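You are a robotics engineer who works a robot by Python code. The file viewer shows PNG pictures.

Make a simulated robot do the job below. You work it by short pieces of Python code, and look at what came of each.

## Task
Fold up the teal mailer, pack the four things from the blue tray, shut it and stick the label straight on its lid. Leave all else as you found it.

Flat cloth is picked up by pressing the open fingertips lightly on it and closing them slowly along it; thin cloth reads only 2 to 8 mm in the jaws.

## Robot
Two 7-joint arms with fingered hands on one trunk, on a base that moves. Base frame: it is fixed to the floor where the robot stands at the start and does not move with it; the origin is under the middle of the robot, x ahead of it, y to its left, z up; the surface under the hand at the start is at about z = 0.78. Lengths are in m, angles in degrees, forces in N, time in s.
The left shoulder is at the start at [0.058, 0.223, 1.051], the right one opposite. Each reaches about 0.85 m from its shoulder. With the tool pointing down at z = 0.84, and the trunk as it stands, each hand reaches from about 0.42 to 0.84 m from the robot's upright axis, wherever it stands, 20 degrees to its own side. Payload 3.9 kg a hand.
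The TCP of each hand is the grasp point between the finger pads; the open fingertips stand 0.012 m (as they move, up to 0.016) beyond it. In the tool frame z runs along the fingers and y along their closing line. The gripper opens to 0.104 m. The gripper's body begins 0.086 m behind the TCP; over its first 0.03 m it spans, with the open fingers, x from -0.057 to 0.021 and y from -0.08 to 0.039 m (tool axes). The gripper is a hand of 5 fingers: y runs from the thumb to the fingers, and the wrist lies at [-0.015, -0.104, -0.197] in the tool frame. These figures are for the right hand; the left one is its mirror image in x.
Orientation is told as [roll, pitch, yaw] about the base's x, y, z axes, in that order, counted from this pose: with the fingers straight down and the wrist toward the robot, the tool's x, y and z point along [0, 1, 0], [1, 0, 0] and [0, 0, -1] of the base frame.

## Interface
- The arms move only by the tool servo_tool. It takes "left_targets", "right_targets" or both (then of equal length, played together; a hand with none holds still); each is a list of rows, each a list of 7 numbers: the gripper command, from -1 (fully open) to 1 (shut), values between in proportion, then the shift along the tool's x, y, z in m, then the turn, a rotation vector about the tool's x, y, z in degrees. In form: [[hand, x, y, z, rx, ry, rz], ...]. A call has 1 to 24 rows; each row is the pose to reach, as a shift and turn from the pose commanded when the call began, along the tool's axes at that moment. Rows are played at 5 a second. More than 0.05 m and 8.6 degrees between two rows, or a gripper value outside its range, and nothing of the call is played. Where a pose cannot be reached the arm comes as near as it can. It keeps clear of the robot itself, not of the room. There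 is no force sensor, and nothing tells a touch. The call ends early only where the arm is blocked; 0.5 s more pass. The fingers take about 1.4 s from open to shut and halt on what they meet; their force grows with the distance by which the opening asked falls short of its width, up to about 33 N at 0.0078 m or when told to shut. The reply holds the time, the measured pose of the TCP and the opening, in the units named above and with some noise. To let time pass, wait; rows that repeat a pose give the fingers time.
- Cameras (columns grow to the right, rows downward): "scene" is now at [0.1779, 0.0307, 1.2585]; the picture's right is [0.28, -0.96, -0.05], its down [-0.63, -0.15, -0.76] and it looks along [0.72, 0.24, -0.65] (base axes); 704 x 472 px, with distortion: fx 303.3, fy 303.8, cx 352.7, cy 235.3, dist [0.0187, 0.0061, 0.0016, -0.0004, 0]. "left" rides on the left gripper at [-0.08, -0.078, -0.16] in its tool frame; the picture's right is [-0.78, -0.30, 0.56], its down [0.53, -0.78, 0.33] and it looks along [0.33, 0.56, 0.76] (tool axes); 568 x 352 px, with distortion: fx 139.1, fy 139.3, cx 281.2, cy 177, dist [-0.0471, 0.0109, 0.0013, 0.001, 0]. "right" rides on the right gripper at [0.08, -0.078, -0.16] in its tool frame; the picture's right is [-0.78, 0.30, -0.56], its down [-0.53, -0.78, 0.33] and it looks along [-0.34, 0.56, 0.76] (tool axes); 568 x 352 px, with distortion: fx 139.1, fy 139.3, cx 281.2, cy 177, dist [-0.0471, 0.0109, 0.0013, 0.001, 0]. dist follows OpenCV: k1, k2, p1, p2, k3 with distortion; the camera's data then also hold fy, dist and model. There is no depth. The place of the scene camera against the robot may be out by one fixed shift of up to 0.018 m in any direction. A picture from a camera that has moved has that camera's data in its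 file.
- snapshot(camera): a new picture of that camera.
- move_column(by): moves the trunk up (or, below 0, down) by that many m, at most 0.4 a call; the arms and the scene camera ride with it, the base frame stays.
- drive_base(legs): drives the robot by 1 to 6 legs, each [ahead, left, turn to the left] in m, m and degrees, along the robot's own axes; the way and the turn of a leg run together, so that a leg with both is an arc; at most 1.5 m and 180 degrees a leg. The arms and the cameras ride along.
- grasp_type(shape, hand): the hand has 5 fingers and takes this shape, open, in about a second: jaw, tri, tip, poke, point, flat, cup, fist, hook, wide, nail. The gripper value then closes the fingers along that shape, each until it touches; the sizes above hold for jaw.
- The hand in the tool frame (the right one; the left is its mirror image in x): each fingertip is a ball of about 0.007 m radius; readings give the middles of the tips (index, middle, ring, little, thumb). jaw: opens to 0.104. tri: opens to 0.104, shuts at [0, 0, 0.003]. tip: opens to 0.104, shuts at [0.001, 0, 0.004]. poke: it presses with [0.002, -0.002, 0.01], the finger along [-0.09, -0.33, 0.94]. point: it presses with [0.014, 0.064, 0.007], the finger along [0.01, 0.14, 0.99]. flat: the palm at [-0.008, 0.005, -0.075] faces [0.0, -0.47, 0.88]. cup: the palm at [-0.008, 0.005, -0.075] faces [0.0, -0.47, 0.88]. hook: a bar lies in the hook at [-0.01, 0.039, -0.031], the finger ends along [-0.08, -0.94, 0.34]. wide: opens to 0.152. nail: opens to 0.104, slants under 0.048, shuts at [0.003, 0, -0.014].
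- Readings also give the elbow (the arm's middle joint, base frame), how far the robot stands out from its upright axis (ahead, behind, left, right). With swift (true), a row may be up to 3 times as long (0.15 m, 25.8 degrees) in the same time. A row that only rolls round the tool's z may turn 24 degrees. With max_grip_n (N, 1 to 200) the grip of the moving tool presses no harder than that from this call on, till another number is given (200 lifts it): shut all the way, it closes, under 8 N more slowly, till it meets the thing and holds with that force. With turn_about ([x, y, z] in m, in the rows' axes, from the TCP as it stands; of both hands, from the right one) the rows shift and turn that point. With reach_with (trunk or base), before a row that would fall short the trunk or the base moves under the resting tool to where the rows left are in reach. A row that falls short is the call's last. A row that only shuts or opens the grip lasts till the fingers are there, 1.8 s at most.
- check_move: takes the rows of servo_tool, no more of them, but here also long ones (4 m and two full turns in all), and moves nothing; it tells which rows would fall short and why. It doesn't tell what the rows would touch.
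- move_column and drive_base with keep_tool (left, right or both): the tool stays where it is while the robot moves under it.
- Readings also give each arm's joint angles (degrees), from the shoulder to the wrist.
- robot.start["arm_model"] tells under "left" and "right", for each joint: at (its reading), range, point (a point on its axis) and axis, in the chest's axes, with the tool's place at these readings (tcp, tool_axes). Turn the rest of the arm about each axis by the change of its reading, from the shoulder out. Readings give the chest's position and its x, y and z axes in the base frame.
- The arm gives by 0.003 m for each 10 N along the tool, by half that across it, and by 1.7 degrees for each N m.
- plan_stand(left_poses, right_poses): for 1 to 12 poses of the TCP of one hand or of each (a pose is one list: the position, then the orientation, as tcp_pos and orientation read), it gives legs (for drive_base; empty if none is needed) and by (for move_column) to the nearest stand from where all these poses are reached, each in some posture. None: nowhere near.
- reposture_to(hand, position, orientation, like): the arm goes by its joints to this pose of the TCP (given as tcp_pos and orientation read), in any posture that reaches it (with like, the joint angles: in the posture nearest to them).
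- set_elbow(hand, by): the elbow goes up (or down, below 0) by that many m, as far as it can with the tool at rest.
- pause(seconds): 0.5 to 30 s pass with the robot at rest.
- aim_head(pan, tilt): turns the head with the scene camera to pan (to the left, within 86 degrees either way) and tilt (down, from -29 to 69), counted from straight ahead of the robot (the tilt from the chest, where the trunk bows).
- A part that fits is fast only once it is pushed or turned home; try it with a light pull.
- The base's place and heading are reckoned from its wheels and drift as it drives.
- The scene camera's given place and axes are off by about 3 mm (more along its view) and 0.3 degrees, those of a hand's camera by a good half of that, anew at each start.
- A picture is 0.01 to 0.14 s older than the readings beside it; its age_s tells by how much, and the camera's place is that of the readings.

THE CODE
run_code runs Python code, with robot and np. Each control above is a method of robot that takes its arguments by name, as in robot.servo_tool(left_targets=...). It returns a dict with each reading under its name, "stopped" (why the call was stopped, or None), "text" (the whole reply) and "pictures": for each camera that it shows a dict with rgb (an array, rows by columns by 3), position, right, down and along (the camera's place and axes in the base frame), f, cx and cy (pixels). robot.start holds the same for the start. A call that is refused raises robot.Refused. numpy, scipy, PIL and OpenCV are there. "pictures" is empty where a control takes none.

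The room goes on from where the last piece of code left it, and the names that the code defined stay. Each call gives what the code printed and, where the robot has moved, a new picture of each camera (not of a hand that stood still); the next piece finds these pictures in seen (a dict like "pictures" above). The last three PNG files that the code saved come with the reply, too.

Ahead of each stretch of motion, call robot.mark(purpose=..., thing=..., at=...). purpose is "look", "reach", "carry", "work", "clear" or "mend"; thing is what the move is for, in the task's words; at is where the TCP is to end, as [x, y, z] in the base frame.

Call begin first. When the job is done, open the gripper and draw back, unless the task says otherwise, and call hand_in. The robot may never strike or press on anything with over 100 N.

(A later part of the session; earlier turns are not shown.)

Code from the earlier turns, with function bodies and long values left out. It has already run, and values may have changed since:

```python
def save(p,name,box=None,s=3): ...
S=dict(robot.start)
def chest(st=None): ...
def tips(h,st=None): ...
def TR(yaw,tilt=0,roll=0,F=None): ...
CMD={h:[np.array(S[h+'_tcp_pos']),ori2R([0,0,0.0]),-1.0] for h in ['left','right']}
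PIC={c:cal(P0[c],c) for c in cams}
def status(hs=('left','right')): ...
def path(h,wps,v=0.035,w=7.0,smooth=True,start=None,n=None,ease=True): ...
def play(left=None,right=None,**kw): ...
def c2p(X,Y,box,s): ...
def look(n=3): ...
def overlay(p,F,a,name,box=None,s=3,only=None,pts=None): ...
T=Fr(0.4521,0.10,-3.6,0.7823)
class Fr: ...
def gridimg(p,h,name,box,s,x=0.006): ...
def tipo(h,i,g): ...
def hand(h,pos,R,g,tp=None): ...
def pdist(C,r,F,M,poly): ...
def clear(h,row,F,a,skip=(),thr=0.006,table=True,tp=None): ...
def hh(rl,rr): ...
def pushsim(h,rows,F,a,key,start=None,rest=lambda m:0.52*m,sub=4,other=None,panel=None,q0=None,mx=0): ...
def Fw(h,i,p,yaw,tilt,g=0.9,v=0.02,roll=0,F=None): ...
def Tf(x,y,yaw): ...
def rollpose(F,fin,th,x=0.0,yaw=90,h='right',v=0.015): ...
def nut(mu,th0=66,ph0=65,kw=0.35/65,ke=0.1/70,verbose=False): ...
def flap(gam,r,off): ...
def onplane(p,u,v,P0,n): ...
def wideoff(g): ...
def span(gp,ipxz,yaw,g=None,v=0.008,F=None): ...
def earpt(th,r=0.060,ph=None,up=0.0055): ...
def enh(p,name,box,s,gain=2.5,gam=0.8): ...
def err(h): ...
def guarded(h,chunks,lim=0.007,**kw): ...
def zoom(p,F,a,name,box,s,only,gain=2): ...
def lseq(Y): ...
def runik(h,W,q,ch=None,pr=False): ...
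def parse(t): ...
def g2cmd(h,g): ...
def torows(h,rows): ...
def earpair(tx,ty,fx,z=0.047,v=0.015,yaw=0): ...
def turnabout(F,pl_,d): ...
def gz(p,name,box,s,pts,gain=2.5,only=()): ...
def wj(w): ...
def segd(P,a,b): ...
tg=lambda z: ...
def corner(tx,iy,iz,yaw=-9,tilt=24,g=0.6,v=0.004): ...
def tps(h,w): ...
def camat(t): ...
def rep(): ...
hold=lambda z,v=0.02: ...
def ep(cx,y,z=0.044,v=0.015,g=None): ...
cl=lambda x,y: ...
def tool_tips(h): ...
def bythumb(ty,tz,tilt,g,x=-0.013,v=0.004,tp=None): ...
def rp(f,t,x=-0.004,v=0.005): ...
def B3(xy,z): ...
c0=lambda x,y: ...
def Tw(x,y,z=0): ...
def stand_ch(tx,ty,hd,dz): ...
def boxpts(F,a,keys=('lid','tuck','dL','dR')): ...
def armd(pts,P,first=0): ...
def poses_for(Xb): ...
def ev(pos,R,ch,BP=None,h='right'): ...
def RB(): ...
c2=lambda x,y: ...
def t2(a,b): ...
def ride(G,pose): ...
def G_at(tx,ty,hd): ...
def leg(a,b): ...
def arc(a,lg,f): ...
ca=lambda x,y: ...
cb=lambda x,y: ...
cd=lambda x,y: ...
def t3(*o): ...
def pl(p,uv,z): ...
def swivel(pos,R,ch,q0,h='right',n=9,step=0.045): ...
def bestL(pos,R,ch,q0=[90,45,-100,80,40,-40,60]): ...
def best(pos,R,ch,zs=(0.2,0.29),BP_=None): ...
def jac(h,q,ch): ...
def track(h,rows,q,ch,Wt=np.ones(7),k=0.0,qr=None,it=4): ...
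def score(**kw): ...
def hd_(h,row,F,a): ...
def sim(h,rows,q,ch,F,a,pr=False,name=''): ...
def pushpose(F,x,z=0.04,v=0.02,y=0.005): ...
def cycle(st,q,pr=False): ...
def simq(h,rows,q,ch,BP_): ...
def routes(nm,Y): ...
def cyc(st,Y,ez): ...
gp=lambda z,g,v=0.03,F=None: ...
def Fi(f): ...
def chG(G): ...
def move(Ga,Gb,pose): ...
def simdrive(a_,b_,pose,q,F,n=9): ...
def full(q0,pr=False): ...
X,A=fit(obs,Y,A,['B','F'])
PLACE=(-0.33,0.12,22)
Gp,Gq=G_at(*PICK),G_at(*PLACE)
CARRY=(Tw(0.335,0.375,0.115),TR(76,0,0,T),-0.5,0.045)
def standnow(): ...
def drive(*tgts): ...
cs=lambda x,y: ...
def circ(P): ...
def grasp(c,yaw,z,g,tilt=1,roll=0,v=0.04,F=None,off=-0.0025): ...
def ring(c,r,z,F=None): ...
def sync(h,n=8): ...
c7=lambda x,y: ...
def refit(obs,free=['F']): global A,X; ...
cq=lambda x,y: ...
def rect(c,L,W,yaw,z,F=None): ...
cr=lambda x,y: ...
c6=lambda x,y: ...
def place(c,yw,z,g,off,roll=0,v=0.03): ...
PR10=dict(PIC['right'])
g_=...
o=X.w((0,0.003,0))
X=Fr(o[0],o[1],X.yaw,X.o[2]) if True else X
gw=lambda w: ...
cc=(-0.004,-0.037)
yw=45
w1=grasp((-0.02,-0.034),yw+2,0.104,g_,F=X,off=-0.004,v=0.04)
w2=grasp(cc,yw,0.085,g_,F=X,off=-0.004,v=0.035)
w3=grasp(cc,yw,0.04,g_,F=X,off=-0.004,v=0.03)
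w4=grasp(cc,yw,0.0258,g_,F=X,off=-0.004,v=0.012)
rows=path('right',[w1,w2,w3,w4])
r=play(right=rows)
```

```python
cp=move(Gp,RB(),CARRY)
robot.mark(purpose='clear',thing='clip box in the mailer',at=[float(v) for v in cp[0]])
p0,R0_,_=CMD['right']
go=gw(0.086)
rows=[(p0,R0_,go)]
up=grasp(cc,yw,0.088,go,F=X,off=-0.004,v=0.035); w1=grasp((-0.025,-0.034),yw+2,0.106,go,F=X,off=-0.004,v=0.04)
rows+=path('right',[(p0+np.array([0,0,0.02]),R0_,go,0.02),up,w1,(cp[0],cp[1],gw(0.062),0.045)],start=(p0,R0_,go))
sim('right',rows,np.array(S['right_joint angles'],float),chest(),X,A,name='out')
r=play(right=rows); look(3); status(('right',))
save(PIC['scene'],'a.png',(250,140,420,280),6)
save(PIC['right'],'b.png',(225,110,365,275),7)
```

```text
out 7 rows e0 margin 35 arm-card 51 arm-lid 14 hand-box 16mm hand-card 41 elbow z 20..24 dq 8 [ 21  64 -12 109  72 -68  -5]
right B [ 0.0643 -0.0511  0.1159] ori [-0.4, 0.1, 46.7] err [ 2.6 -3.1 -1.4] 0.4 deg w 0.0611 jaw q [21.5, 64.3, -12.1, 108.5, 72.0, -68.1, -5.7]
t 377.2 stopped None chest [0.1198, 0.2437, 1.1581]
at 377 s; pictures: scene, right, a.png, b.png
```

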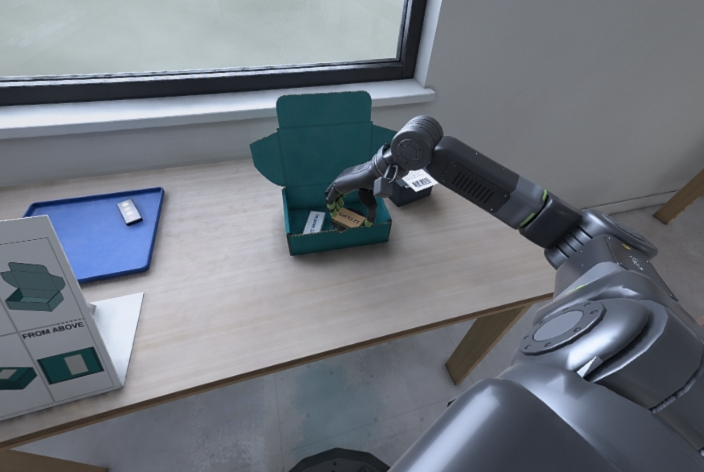

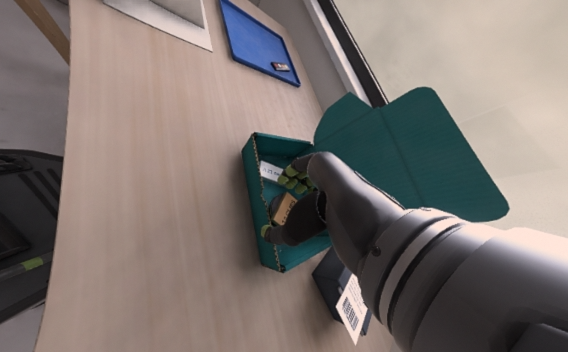

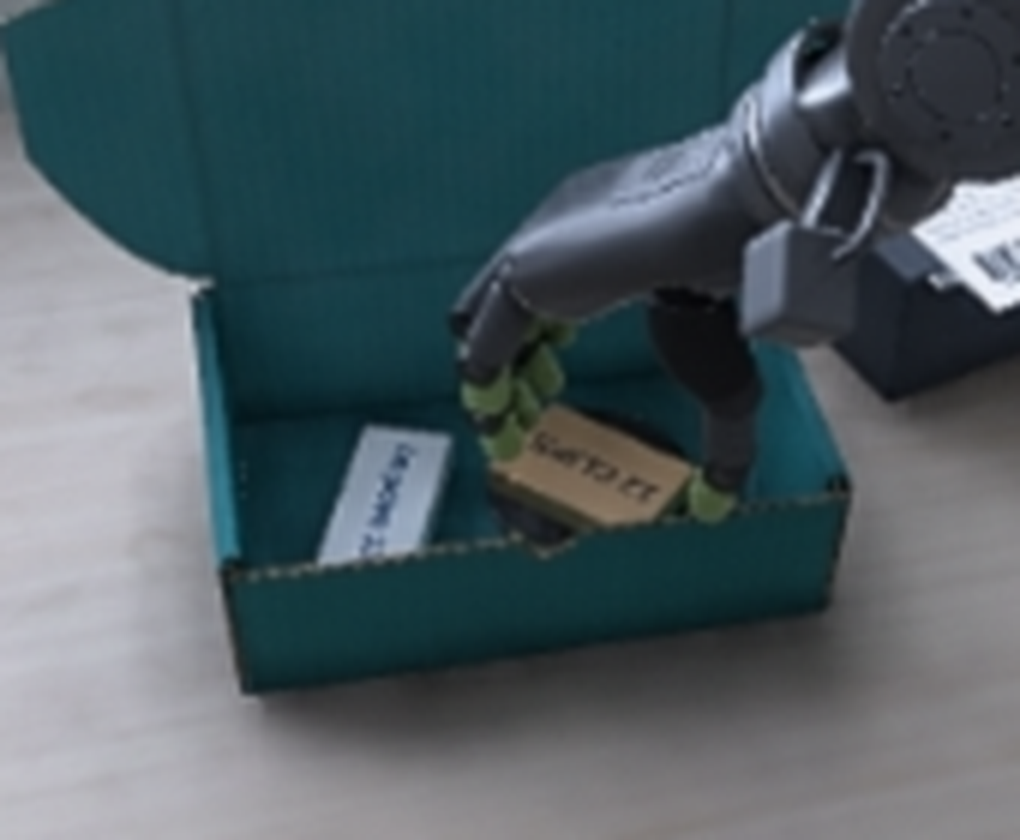

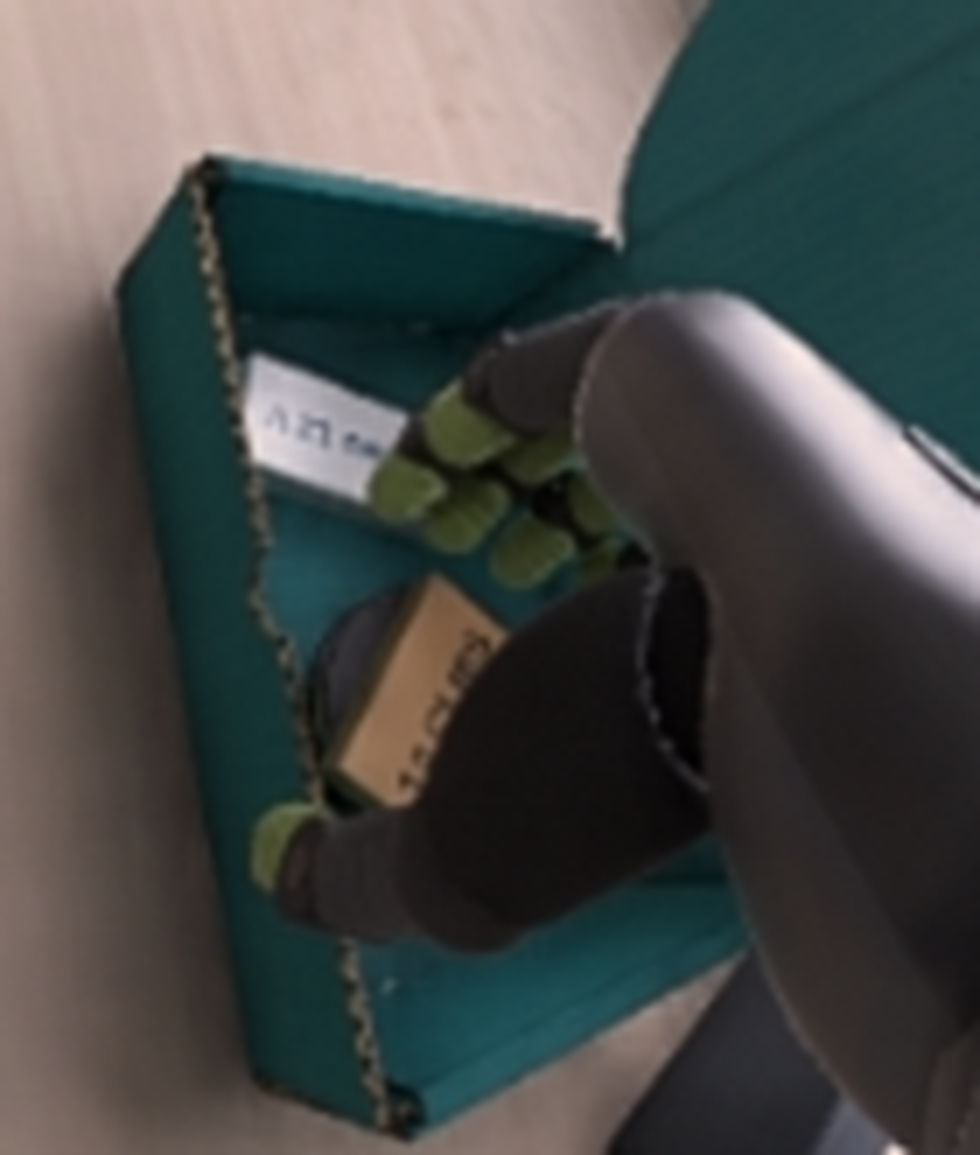

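```python
print(sync('right'))
cs=[pl(PR10,c2p(x,y,(210,245),11),0.013) for x,y in [(183,397),(897,130),(950,405),(212,780)]]
cs=np.array(cs); print(cs.round(4),cs.mean(0).round(4))
print([round(np.linalg.norm(cs[i]-cs[(i+1)%4]),4) for i in range(4)],[round(np.degrees(np.arctan2(*(cs[(i+1)%4]-cs[i])[1::-1])),1) for i in range(4)])
print(pl(PR10,c2p(138,375,(210,245),11),0.003))
ST=(-0.215,0.32,53)
q=np.array(S['right_joint angles'],float); Rb=RB(); chn=chest(); ptsL=jac('left',np.array(S['left_joint angles'],float),chn)[2]
simdrive(tuple(standnow()),ST,CMD['right'],q,X)
G=G_at(*ST); st=move(Rb,G,CMD['right']); print(T.l(st[0]))
for yw in (105,113):
    rows=path('right',[grasp((0.488,0.4895),yw,0.055,gw(0.06),v=0.045),grasp((0.488,0.4895),yw,0.012,gw(0.06),v=0.025)],start=st)
    sim('right',rows,q,chG(G),X,A,pr=True,name='pick')
```

```text
[ 2.9 -2.8 -0.8]
[[0.4394 0.4864]
 [0.5214 0.5237]
 [0.5351 0.4948]
 [0.4526 0.4582]] [0.4871 0.4908]
[np.float64(0.0901), np.float64(0.032), np.float64(0.0903), np.float64(0.0311)] [np.float64(24.5), np.float64(-64.6), np.float64(-156.1), np.float64(115.1)]
[0.4374 0.4862]
drive [0.2091, 0.0821, 30.6] hand-box 3 hand-card 6 arm-lid 13 arm-card 17 left-card 13 left ymax 71
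[0.34847628 0.46362251 0.11416325]
[0.367 0.467 0.106] [ 25  62 -14 102  75 -68 -15] e0 m42 arm-card 20 arm-lid 13 hand-box 185 hand-card 8 elbowz 24 dL
[0.402 0.473 0.091] [ 31  58 -17  90  80 -70 -30] e0 m45 arm-card 23 arm-lid 12 hand-box 179 hand-card 12 elbowz 23 dL
[0.436 0.48  0.076] [ 38  54 -20  75  83 -74 -45] e0 m41 arm-card 25 arm-lid 11 hand-box 184 hand-card 17 elbowz 22 dL
[0.47  0.486 0.062] [ 48  49 -23  58  83 -78 -61] e0 m37 arm-card 22 arm-lid 12 hand-box 199 hand-card 21 elbowz 23 dL
[0.486 0.489 0.043] [ 53  45 -24  46  83 -79 -71] e0 m36 arm-card 20 arm-lid 13 hand-box 206 hand-card 24 elbowz 24 dL
[0.486 0.489 0.022] [ 52  44 -24  44  83 -78 -73] e0 m37 arm-card 20 arm-lid 13 hand-box 204 hand-card 24 elbowz 23 dL
[0.486 0.489 0.012] [ 52  43 -25  42  83 -77 -75] e0 m38 arm-card 19 arm-lid 14 hand-box 203 hand-card 24 elbowz 23 dL
pick 7 rows e0 margin 36 arm-card 19 arm-lid 11 hand-box 179mm hand-card 8 elbow z 22..24 dq 18 [ 52  43 -25  42  83 -77 -75]
[0.363 0.466 0.108] [ 24  63 -14 103  75 -68 -14] e0 m41 arm-card 19 arm-lid 13 hand-box 186 hand-card 8 elbowz 24 dL
[0.39  0.471 0.096] [ 29  60 -16  93  80 -71 -28] e0 m44 arm-card 22 arm-lid 12 hand-box 180 hand-card 11 elbowz 23 dL
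[0.417 0.476 0.085] [ 36  56 -19  81  83 -74 -42] e0 m41 arm-card 24 arm-lid 11 hand-box 182 hand-card 15 elbowz 23 dL
[0.444 0.481 0.073] [ 43  52 -21  68  85 -78 -56] e0 m37 arm-card 23 arm-lid 11 hand-box 192 hand-card 19 elbowz 23 dL
[0.471 0.486 0.061] [ 52  47 -24  51  84 -83 -71] e0 m32 arm-card 21 arm-lid 13 hand-box 208 hand-card 23 elbowz 24 dL
[0.486 0.489 0.045] [ 58  43 -27  38  83 -85 -81] e0 m30 arm-card 18 arm-lid 15 hand-box 210 hand-card 25 elbowz 25 dL
[0.486 0.489 0.022] [ 58  41 -27  34  83 -83 -85] e0 m32 arm-card 18 arm-lid 15 hand-box 210 hand-card 24 elbowz 24 dL
[0.486 0.489 0.012] [ 58  41 -27  32  83 -82 -86] e0 m30 arm-card 17 arm-lid 15 hand-box 210 hand-card 24 elbowz 24 dL
pick 8 rows e0 margin 30 arm-card 17 arm-lid 11 hand-box 180mm hand-card 8 elbow z 23..25 dq 17 [ 58  41 -27  32  83 -82 -86]
at 377 s; pictures: none, as the robot has not moved
```

```python
rc=np.array([0.4872,0.4905]); ryw=112
robot.mark(purpose='reach',thing='remote in the blue tray',at=[float(v) for v in grasp(rc,ryw,0.012,0)[0]])
drive(ST); CMD['right'][0]=CMD['right'][0]+0.7*err('right')
rows=path('right',[grasp(rc,ryw,0.055,gw(0.06),v=0.045),grasp(rc,ryw,0.032,gw(0.06),v=0.025)])
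sim('right',rows,np.array(S['right_joint angles'],float),chest(),X,A,name='pick')
r=play(right=rows); look(4); status(('right',))
print(tips('right'))
overlay(PIC['right'],X,A,'a.png',(210,120,345,285),7,only=[],pts=rect(rc,0.090,0.032,24,0.010,T))
overlay(PIC['scene'],X,A,'b.png',(240,140,400,260),6,only=[],pts=rect(rc,0.090,0.032,24,0.010,T))
```

```text
drive [[0.2091, 0.0821, 30.6]] -> [-0.218  0.318 54.1  ] t 379.2 None err [-1.7 -0.9  0.4] [ 3.1  1.8 -0.1]
pick 7 rows e0 margin 31 arm-card 18 arm-lid 12 hand-box 186mm hand-card 7 elbow z 23..25 dq 18 [ 58  43 -26  35  83 -83 -83]
right B [0.4811 0.3593 0.0356] ori [-0.1, -0.6, 108.1] err [1.  1.7 1.3] 0.5 deg w 0.0599 jaw q [56.4, 43.4, -24.8, 37.8, 82.2, -83.1, -81.1]
t 381.1 stopped None chest [0.2466, 0.4216, 1.1582]
[[0.95113318 0.59321252 0.811776  ]
 [0.9663477  0.59912748 0.81221385]
 [0.98226481 0.60545271 0.81535504]
 [0.99521859 0.61081549 0.82749135]
 [0.97950803 0.52409271 0.81280535]]
at 381 s; pictures: scene, right, left, a.png, b.png
```

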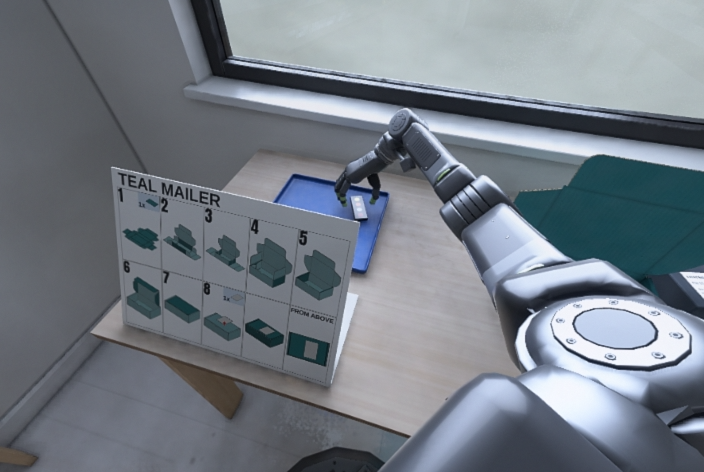

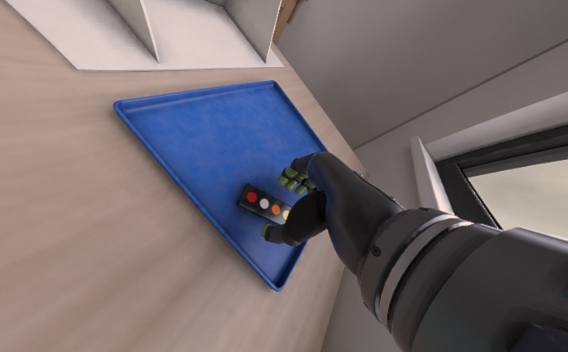

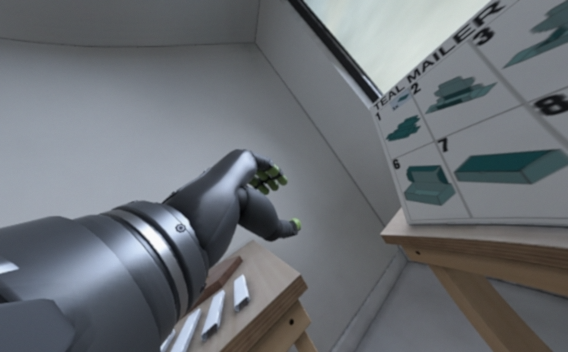

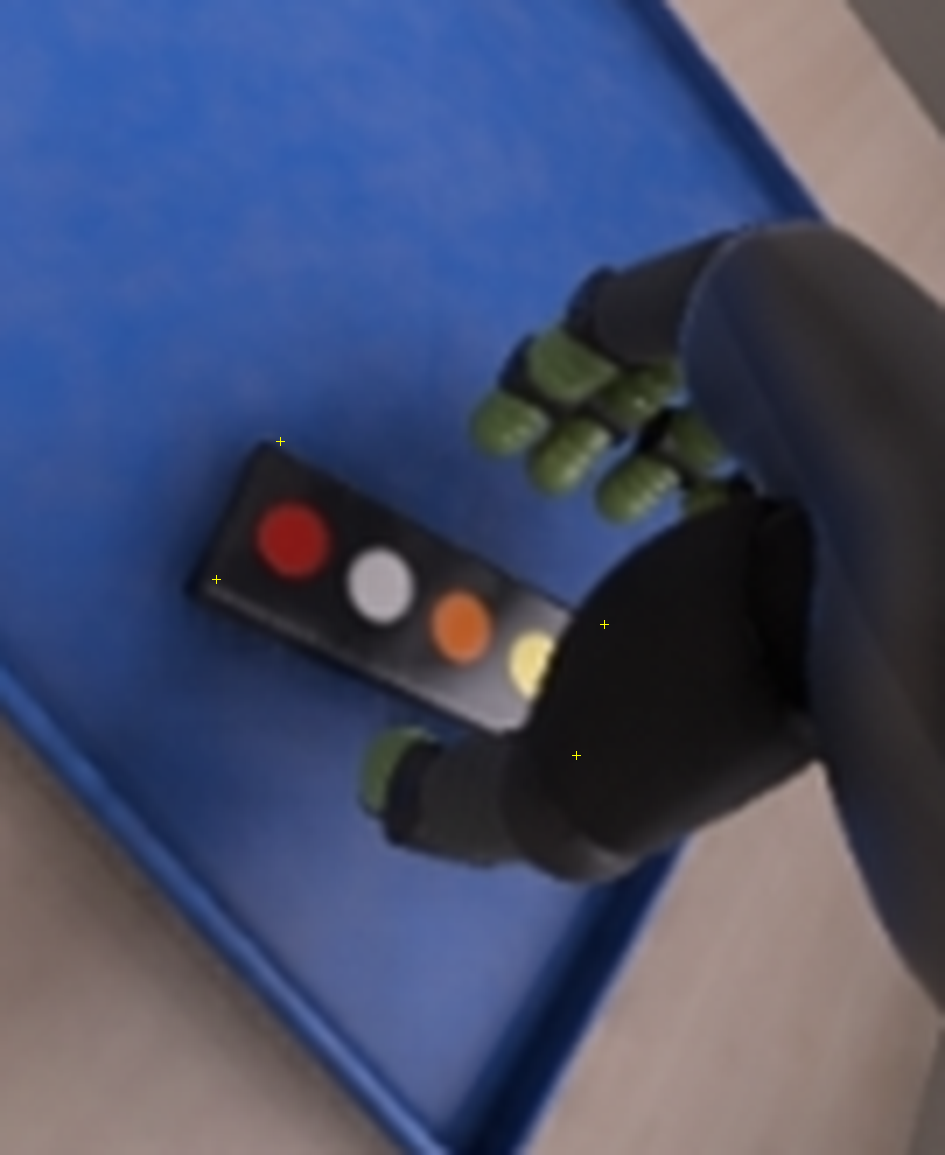

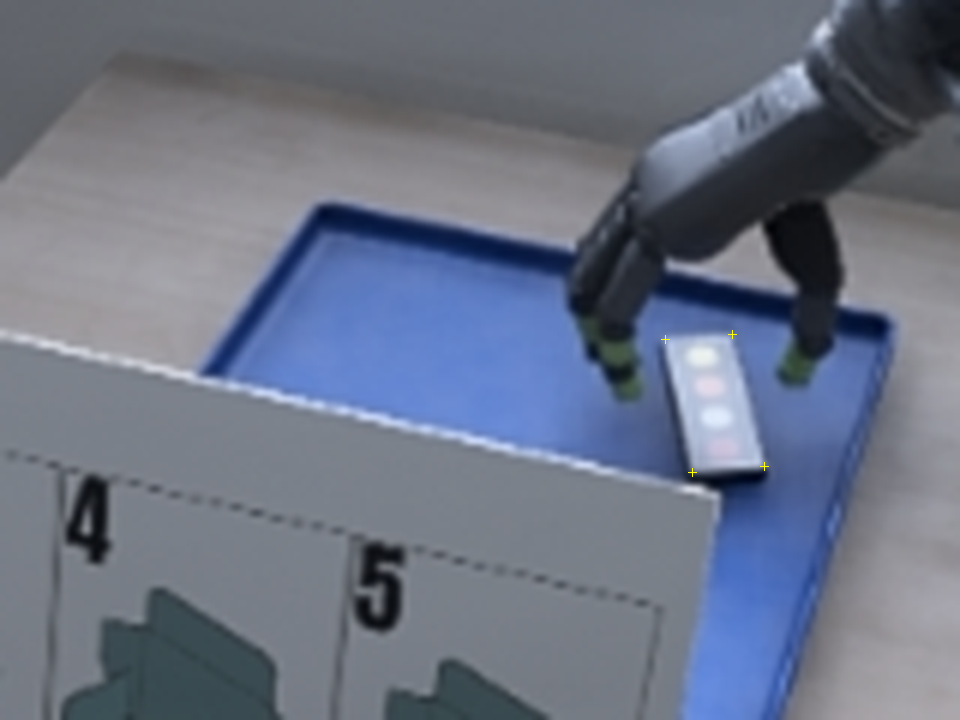

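```python
print(sync('right'))
for w_ in (0.06,0.045,0.033): print(w_,[np.round(tipo('right',i,gw(w_)),4) for i in (0,1,2,4)])
print(T.l(tips('right')).round(4))
e=grasp(rc+np.array([-0.001,0]),ryw,0.02,gw(0.052),v=0.015)
zmin=min(T.l(e[0]+e[1]@tipo('right',i,gw(w_)))[2] for i in (0,1,4) for w_ in (0.05,0.033)); print(zmin)
zt=0.02-(zmin-0.0072); print(zt)
e=grasp(rc+np.array([-0.001,0]),ryw,zt,gw(0.052),v=0.012)
rows=path('right',[e])
r=play(right=rows); print(T.l(tips('right')).round(4),err('right'))
g_=0.9
r=play(right=[(e[0],e[1],g_)],max_grip_n=14); print(S['right_width'],T.l(tips('right')).round(4),err('right'))
look(2); save(PIC['right'],'a.png',(225,130,345,275),7)
```

```text
[0.9 1.1 0.6]
0.06 [array([0.006 , 0.037 , 0.0034]), array([-0.011 ,  0.0374,  0.004 ]), array([-0.0276,  0.038 ,  0.    ]), array([ 0.    , -0.038 ,  0.0024])]
0.045 [array([0.006 , 0.0295, 0.0036]), array([-0.011 ,  0.0301,  0.004 ]), array([-0.0274,  0.0305,  0.    ]), array([ 0.    , -0.0305,  0.0026])]
0.033 [array([0.006 , 0.0235, 0.0037]), array([-0.011 ,  0.0242,  0.004 ]), array([-0.0273,  0.0245,  0.    ]), array([ 0.    , -0.0245,  0.0027])]
[[0.4671 0.5236 0.0295]
 [0.4819 0.5304 0.0299]
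 [0.4974 0.5377 0.0331]
 [0.51   0.5439 0.0452]
 [0.4997 0.4564 0.0305]]
0.01642265539427612
0.01077734460572388
[[0.465  0.5183 0.0082]
 [0.4806 0.5239 0.0101]
 [0.4961 0.5308 0.0141]
 [0.508  0.5387 0.026 ]
 [0.4945 0.4588 0.0106]] [-0.00146716  0.00028576  0.00242266]
0.0298 [[0.4714 0.5053 0.0087]
 [0.4863 0.5113 0.0081]
 [0.5027 0.5164 0.0123]
 [0.5172 0.5206 0.0248]
 [0.4936 0.4641 0.0101]] [-3.67155162e-04 -1.42371065e-05  1.82265539e-03]
at 383 s; pictures: scene, right, a.png
```

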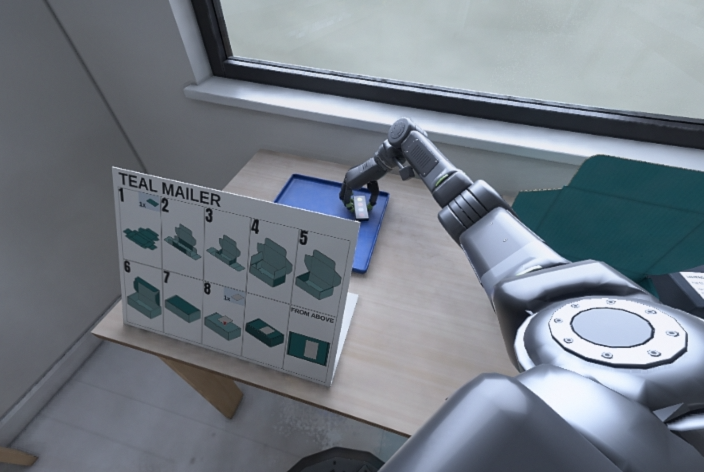

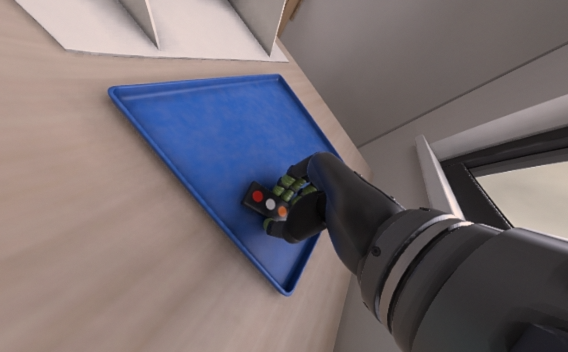

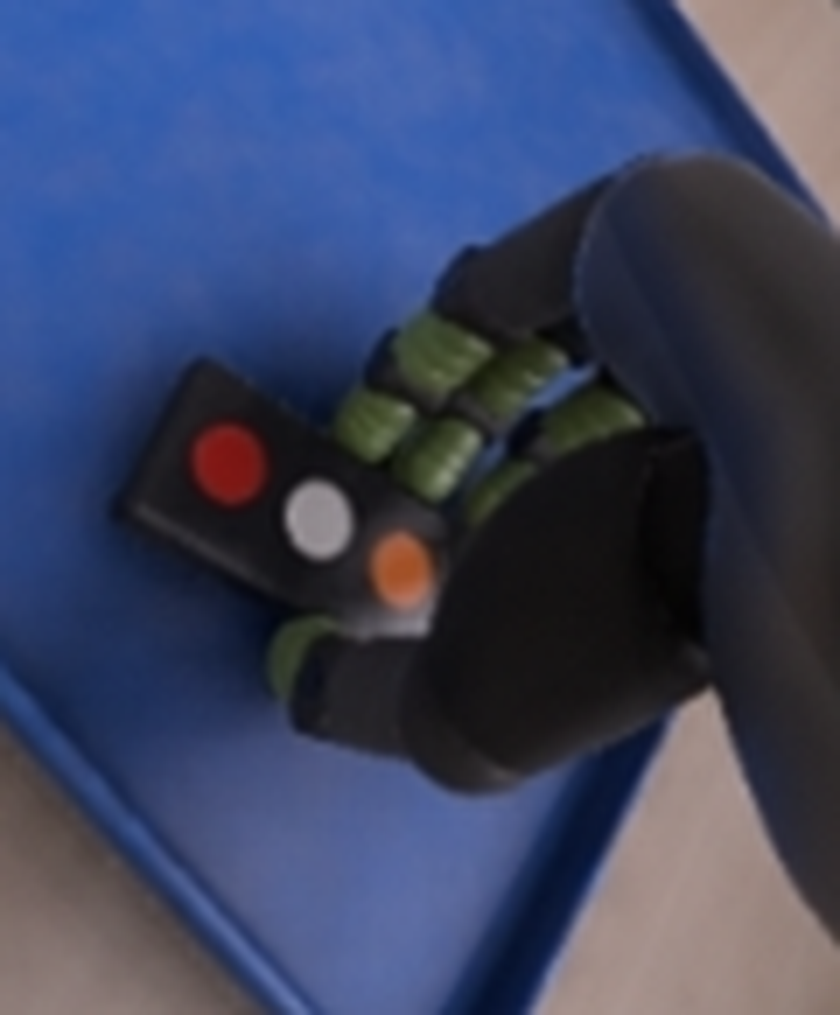

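```python
robot.mark(purpose='carry',thing='remote from the blue tray into the mailer',at=[float(v) for v in X.w((-0.005,0.054,0.027))])
p0,R0_,_=CMD['right']
rows=[(p0+np.array([0,0,dz]),R0_,g_) for dz in (0.006,0.014,0.024,0.032)]
r=play(right=rows); print(S['right_width'],T.l(tips('right')).round(4),err('right'))
look(3); save(PIC['right'],'a.png',(225,130,345,275),7); save(PIC['scene'],'b.png',(320,160,400,240),10)
```

```text
0.0286 [[0.4695 0.505  0.0398]
 [0.4848 0.512  0.0399]
 [0.5011 0.5178 0.0432]
 [0.5149 0.5199 0.0565]
 [0.4908 0.4656 0.0404]] [-2.06715516e-03 -1.42371065e-05  7.22655394e-04]
at 385 s; pictures: scene, right, a.png, b.png
```

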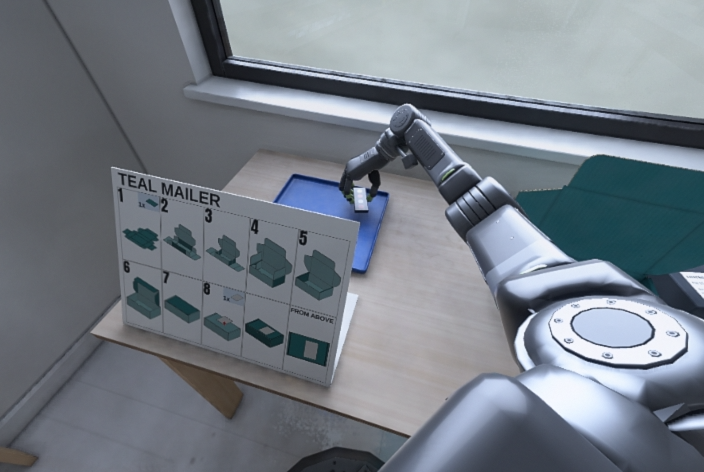

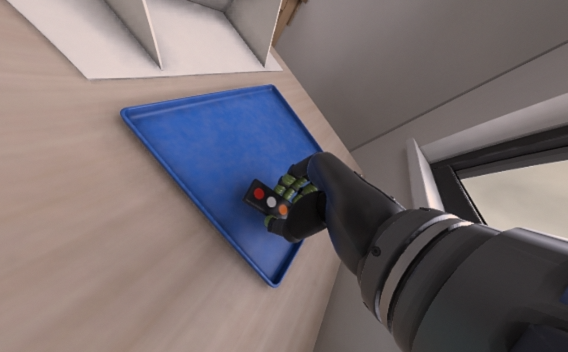

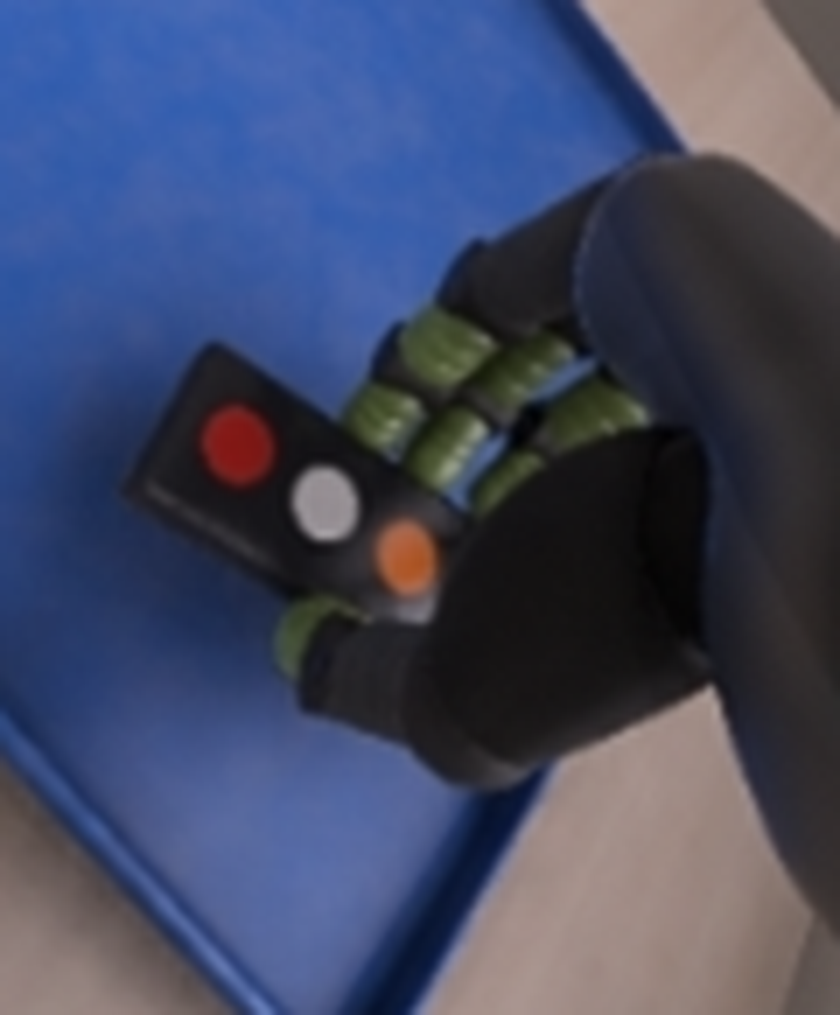

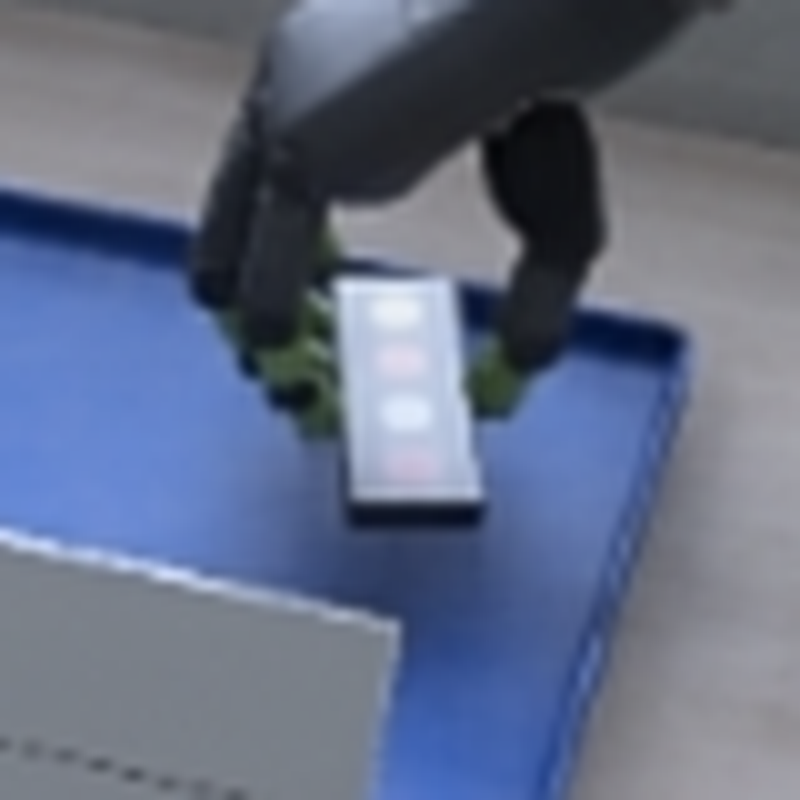

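```python
pp=PIC['right']; zz=0.003+0.0425
bt=np.array([pl(pp,c2p(x,y,(225,130),7),zz) for x,y in [(238,446),(325,503),(407,557)]]); print(bt.round(4),np.linalg.norm(np.diff(bt,axis=0),axis=1))
dv=bt[2]-bt[0]; ax=np.degrees(np.arctan2(dv[1],dv[0])); cen=(bt[1]+bt[2])/2; print('axis',ax,'centre',cen,'tcp',T.l(CMD['right'][0]))
offR=CMD['right'][1].T@(Tw(cen[0],cen[1],T.l(CMD['right'][0])[2])-CMD['right'][0]); print(offR); relax=ax-ryw
cp=move(Gp,RB(),CARRY); cpR=(cp[0]+T.R@np.array([0.01,-0.005,0]),TR(98,1,0,T),g_)
p0=CMD['right'][0]
rows=path('right',[(p0+np.array([0,0,0.03])+0.15*(cpR[0]-p0)*np.array([1,1,0]),None,g_,0.03),(cpR[0],cpR[1],g_,0.035)])
q=np.array(S['right_joint angles'],float)
q2=sim('right',rows,q,chest(),X,A,name='carry')
Rb=RB(); chn=chest(); ptsL=jac('left',np.array(S['left_joint angles'],float),chn)[2]
for PL in (PLACE,(-0.32,0.17,22),(-0.31,0.19,20)):
    simdrive(tuple(standnow()),PL,cpR,q2,X)
    G=G_at(*PL); st=move(Rb,G,cpR); print(X.l(st[0]))
    ywp=157-180-relax; print(ywp)
    rr=path('right',[place((-0.012,0.052),ywp,0.105,g_,offR,v=0.035),place((-0.005,0.054),ywp,0.085,g_,offR),place((-0.005,0.054),ywp,0.027,g_,offR)],start=st)
    sim('right',[(p,R_,gw(0.05)) for p,R_,g in rr],q2,chG(G),X,A,pr=False,name='place')
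```

```text
[[0.455  0.4758]
 [0.4745 0.4826]
 [0.4943 0.4895]] [0.02065163 0.02096783]
axis 19.218580832206065 centre [0.4844  0.48605] tcp [0.48388204 0.48956348 0.04277734]
[ 8.35930279e-04 -3.45115058e-03 -6.02400574e-05]
carry 6 rows e0 margin 30 arm-card 19 arm-lid 12 hand-box 187mm hand-card 9 elbow z 23..24 dq 15 [ 25  62 -12 100  84 -72 -30]
drive [-0.2133, -0.0885, -32.1] hand-box 3 hand-card 9 arm-lid 10 arm-card 19 left-card 13 left ymax 71
[-0.0882045  -0.04152807  0.115     ]
69.78141916779393
place 8 rows e0 margin 39 arm-card 46 arm-lid 11 hand-box 7mm hand-card 37 elbow z 19..23 dq 7 [ 44  39 -28  70  71 -68 -41]
drive [-0.1741, -0.0548, -32.1] hand-box 3 hand-card 9 arm-lid 11 arm-card 19 left-card 12 left ymax 71
[-0.08105704  0.0089587   0.115     ]
69.78141916779393
place 7 rows e0 margin 39 arm-card 46 arm-lid 11 hand-box 7mm hand-card 37 elbow z 19..23 dq 7 [ 39  45 -24  73  76 -69 -44]
drive [-0.1531, -0.0479, -34.1] hand-box 3 hand-card 9 arm-lid 11 arm-card 19 left-card 10 left ymax 71
[-0.07750992  0.00973142  0.115     ]
69.78141916779393
place 6 rows e0 margin 38 arm-card 46 arm-lid 11 hand-box 7mm hand-card 37 elbow z 19..23 dq 8 [ 39  45 -24  74  76 -70 -46]
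at 385 s; pictures: none, as the robot has not moved
```

```python
PL=(-0.32,0.17,22); G=G_at(*PL); st=move(Rb,G,cpR)
for ywp,cx,cy in ((69.8,-0.005,0.054),(66,-0.008,0.055),(63,-0.008,0.055)):
    rr=path('right',[place((cx-0.012,cy-0.002),ywp,0.105,g_,offR,v=0.035),place((cx-0.003,cy),ywp,0.08,g_,offR),place((cx,cy),ywp,0.027,g_,offR)],start=st)
    sim('right',[(p,R_,gw(0.05)) for p,R_,g in rr],q2,chG(G),X,A,pr=True,name='place')
    print(clear('right',(rr[-1][0],rr[-1][1],gw(0.05)),X,A,skip=('base',),thr=0.02,table=False))
```

```text
[0.256 0.006 0.113] [ 30  59 -15  96  82 -74 -31] e0 m41 arm-card 48 arm-lid 17 hand-box 29 hand-card 38 elbowz 23 F
[0.285 0.024 0.108] [ 38  53 -20  89  79 -76 -33] e0 m39 arm-card 47 arm-lid 15 hand-box 41 hand-card 37 elbowz 22 F
[0.311 0.039 0.099] [ 43  49 -23  81  77 -76 -36] e0 m39 arm-card 46 arm-lid 12 hand-box 25 hand-card 37 elbowz 22 iL
[0.318 0.04  0.07 ] [ 42  47 -23  77  76 -73 -40] e0 m42 arm-card 46 arm-lid 11 hand-box 10 hand-card 37 elbowz 21 iL
[0.32  0.039 0.04 ] [ 40  46 -24  74  76 -70 -43] e0 m45 arm-card 47 arm-lid 11 hand-box 7 hand-card 38 elbowz 20 iL
[0.32  0.039 0.027] [ 39  45 -24  73  76 -69 -44] e0 m46 arm-card 47 arm-lid 11 hand-box 7 hand-card 39 elbowz 19 iL
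place 6 rows e0 margin 39 arm-card 46 arm-lid 11 hand-box 7mm hand-card 37 elbow z 19..23 dq 8 [ 39  45 -24  73  76 -69 -44]
['eFL:idx0.56 15', 'eBL:idx0.56 14', 'oL:idx0.56 15', 'sL:idx0.44 10', 'iL:idx0.56 7']
[0.255 0.006 0.113] [ 30  59 -15  97  82 -73 -30] e0 m42 arm-card 48 arm-lid 18 hand-box 29 hand-card 38 elbowz 23 F
[0.284 0.025 0.108] [ 37  54 -19  90  78 -75 -30] e0 m40 arm-card 47 arm-lid 15 hand-box 39 hand-card 37 elbowz 22 F
[0.308 0.04  0.098] [ 41  50 -22  84  75 -74 -31] e0 m41 arm-card 46 arm-lid 13 hand-box 24 hand-card 36 elbowz 22 iL
[0.315 0.041 0.07 ] [ 40  48 -23  80  74 -71 -34] e0 m44 arm-card 46 arm-lid 12 hand-box 10 hand-card 37 elbowz 21 iL
[0.317 0.041 0.04 ] [ 38  46 -23  78  73 -69 -37] e0 m46 arm-card 46 arm-lid 12 hand-box 7 hand-card 38 elbowz 20 iL
[0.318 0.04  0.027] [ 38  46 -24  76  73 -67 -38] e0 m48 arm-card 47 arm-lid 12 hand-box 7 hand-card 38 elbowz 19 iL
place 6 rows e0 margin 40 arm-card 46 arm-lid 12 hand-box 7mm hand-card 36 elbow z 19..23 dq 7 [ 38  46 -24  76  73 -67 -38]
['eFL:idx0.56 15', 'eBL:idx0.56 13', 'oL:idx0.56 14', 'sL:idx0.44 10', 'iL:idx0.56 7']
[0.256 0.006 0.113] [ 29  59 -15  97  81 -73 -29] e0 m42 arm-card 48 arm-lid 18 hand-box 29 hand-card 38 elbowz 23 F
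[0.284 0.025 0.108] [ 36  54 -19  91  77 -74 -27] e0 m41 arm-card 47 arm-lid 15 hand-box 38 hand-card 37 elbowz 22 F
[0.308 0.039 0.098] [ 40  50 -22  85  73 -73 -27] e0 m42 arm-card 46 arm-lid 13 hand-box 25 hand-card 37 elbowz 21 iL
[0.315 0.04  0.07 ] [ 39  48 -23  82  72 -70 -30] e0 m45 arm-card 46 arm-lid 12 hand-box 11 hand-card 37 elbowz 21 iL
[0.317 0.04  0.04 ] [ 37  47 -23  79  72 -67 -33] e0 m48 arm-card 46 arm-lid 12 hand-box 7 hand-card 38 elbowz 20 iL
[0.318 0.04  0.027] [ 37  46 -23  78  71 -66 -34] e0 m49 arm-card 46 arm-lid 12 hand-box 7 hand-card 38 elbowz 19 iL
place 6 rows e0 margin 41 arm-card 46 arm-lid 12 hand-box 7mm hand-card 37 elbow z 19..23 dq 7 [ 37  46 -23  78  71 -66 -34]
['eFL:idx0.56 16', 'eBL:idx0.56 13', 'oL:idx0.56 15', 'sL:idx0.44 10', 'iL:idx0.56 7']
at 385 s; pictures: none, as the robot has not moved
```

```python
r=play(right=rows); print(S['right_width'])
if not r['stopped'] and S['right_width']>0.024:
    drive(PL)
    look(3); status(('right',))
    overlay(PIC['scene'],X,A,'a.png',(220,50,500,300),4,only=['F','B','oL','oR','lid','dL','dR','tuck'])
    overlay(PIC['right'],X,A,'b.png',(180,60,440,340),4,only=['F','B','oL','oR','lid','dL','dR','tuck'],pts=rect((-0.005,0.054),0.10,0.04,157,0.0145,X))
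```

```text
0.0276
drive [[-0.1741, -0.0548, -32.1]] -> [-0.322  0.166 21.3  ] t 389.2 None err [-5.5  2.1 -0.5] [-6.2  1.6 -1.4]
right B [ 0.0722 -0.0314  0.1168] ori [-0.2, -0.9, 61.7] err [-5.5  2.1 -0.5] 0.2 deg w 0.0276 jaw q [24.1, 63.4, -12.3, 101.0, 84.8, -71.0, -29.0]
t 389.2 stopped None chest [0.1213, 0.2814, 1.1594]
at 389 s; pictures: scene, right, left, a.png, b.png
```

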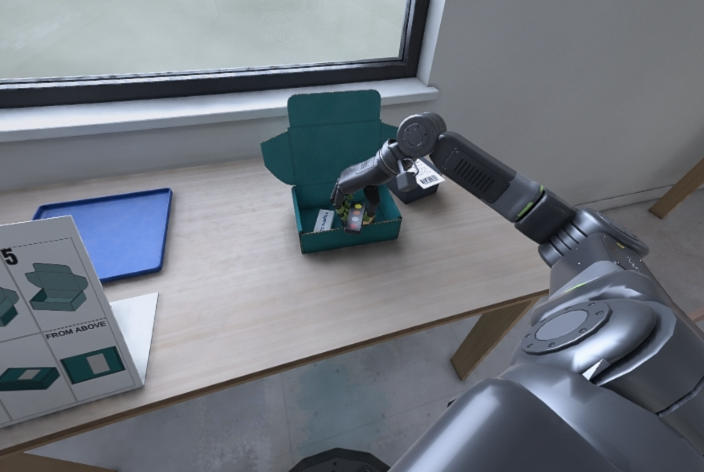

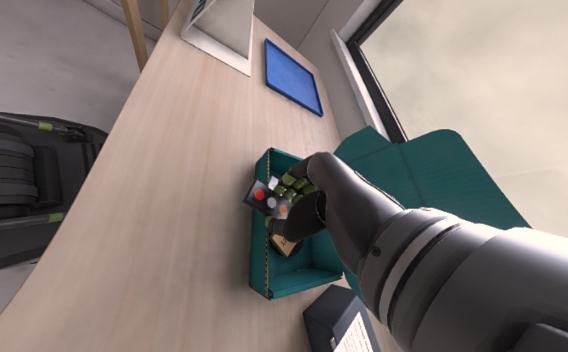

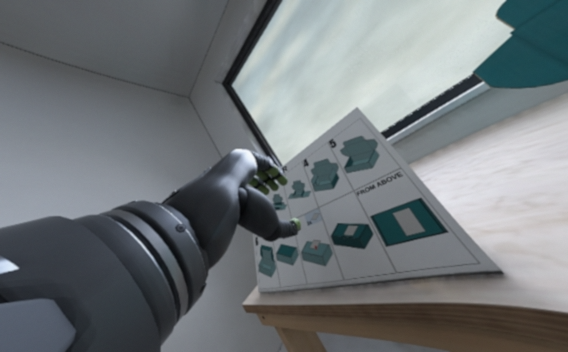

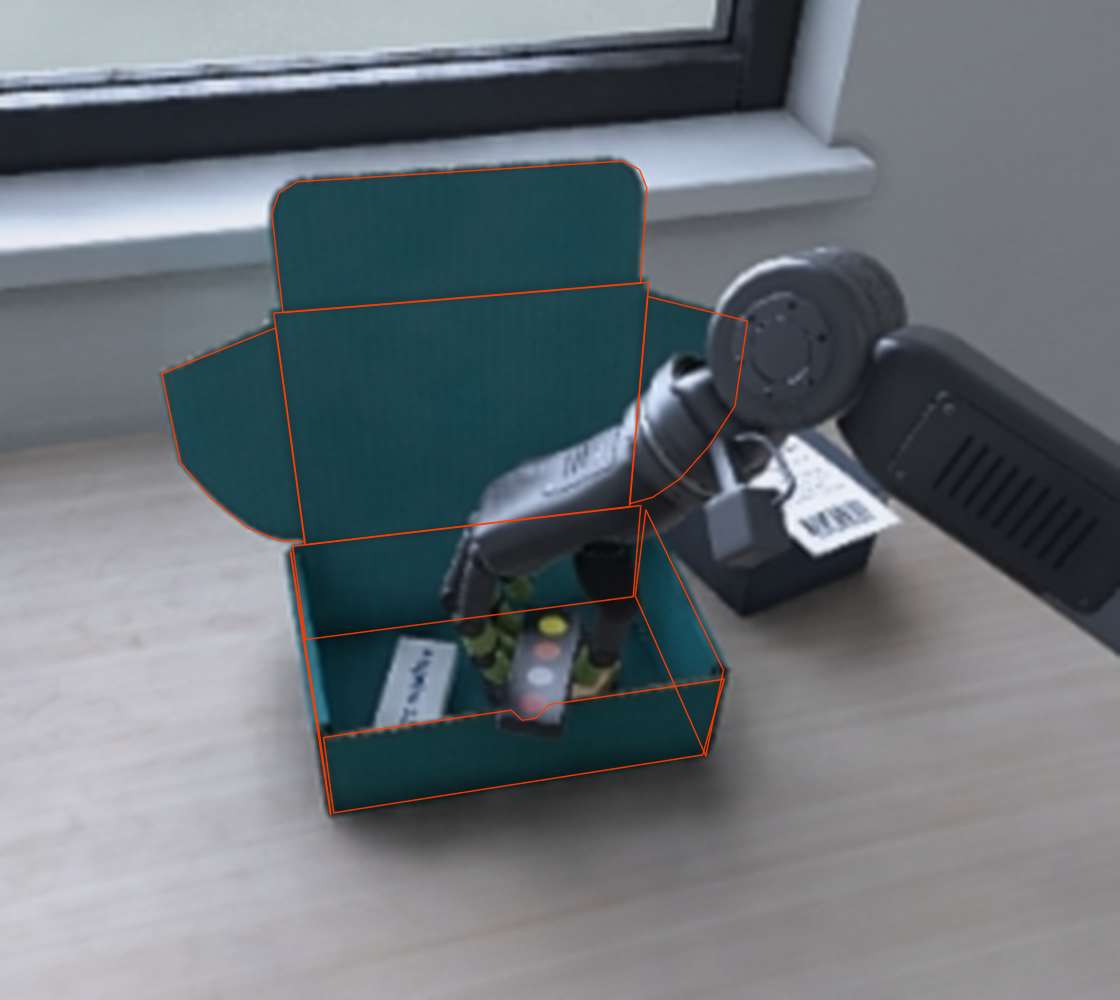

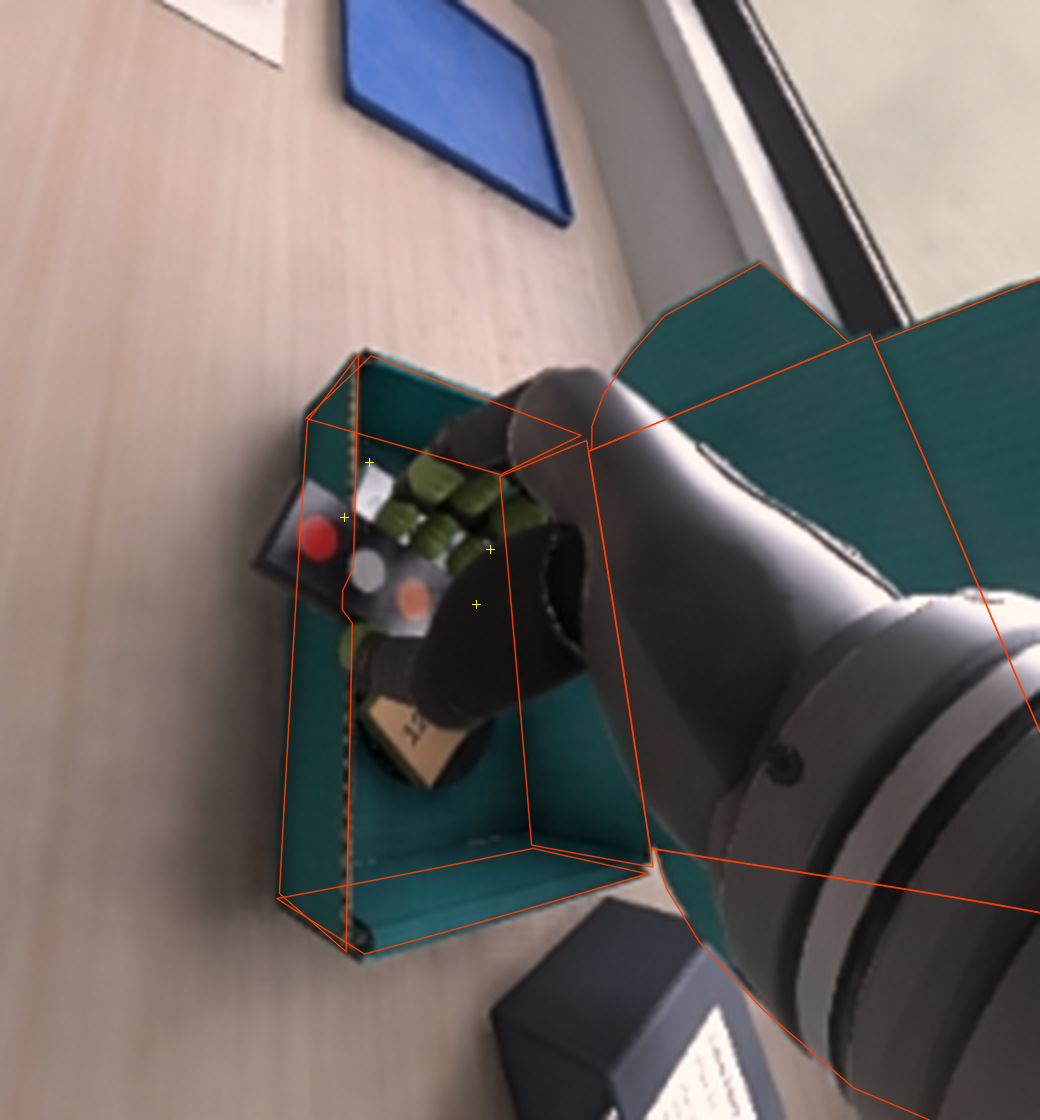

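```python
print(sync('right'))
ywp,cx,cy=69,-0.006,0.052
rows=path('right',[place((cx-0.012,cy-0.002),ywp,0.105,g_,offR,v=0.035),place((cx-0.002,cy),ywp,0.08,g_,offR),place((cx,cy),ywp,0.04,g_,offR),place((cx,cy),ywp,0.0275,g_,offR,v=0.012)])
sim('right',[(p,R_,gw(0.042)) for p,R_,g in rows],np.array(S['right_joint angles'],float),chest(),X,A,name='place')
r=play(right=rows)
look(3); status(('right',)); print(X.l(tips('right')).round(4))
save(PIC['scene'],'a.png',(280,160,410,270),8)
save(PIC['right'],'b.png',(215,120,355,285),7)
```

```text
[-6.1  2.7 -0.9]
place 7 rows e0 margin 39 arm-card 46 arm-lid 11 hand-box 11mm hand-card 37 elbow z 20..23 dq 8 [ 41  44 -25  71  75 -69 -44]
right B [ 0.175  -0.0136  0.0309] ori [-0.1, -1.0, 62.4] err [1.6 0.3 1.1] 0.3 deg w 0.0276 jaw q [41.2, 43.9, -24.9, 71.4, 74.9, -69.1, -43.9]
t 391.0 stopped None chest [0.1217, 0.2807, 1.1595]
[[-0.0001  0.0751  0.0247]
 [ 0.0146  0.0693  0.0249]
 [ 0.0314  0.0614  0.0296]
 [ 0.0426  0.0555  0.0417]
 [-0.0114  0.0311  0.0253]]
at 391 s; pictures: scene, right, a.png, b.png
```

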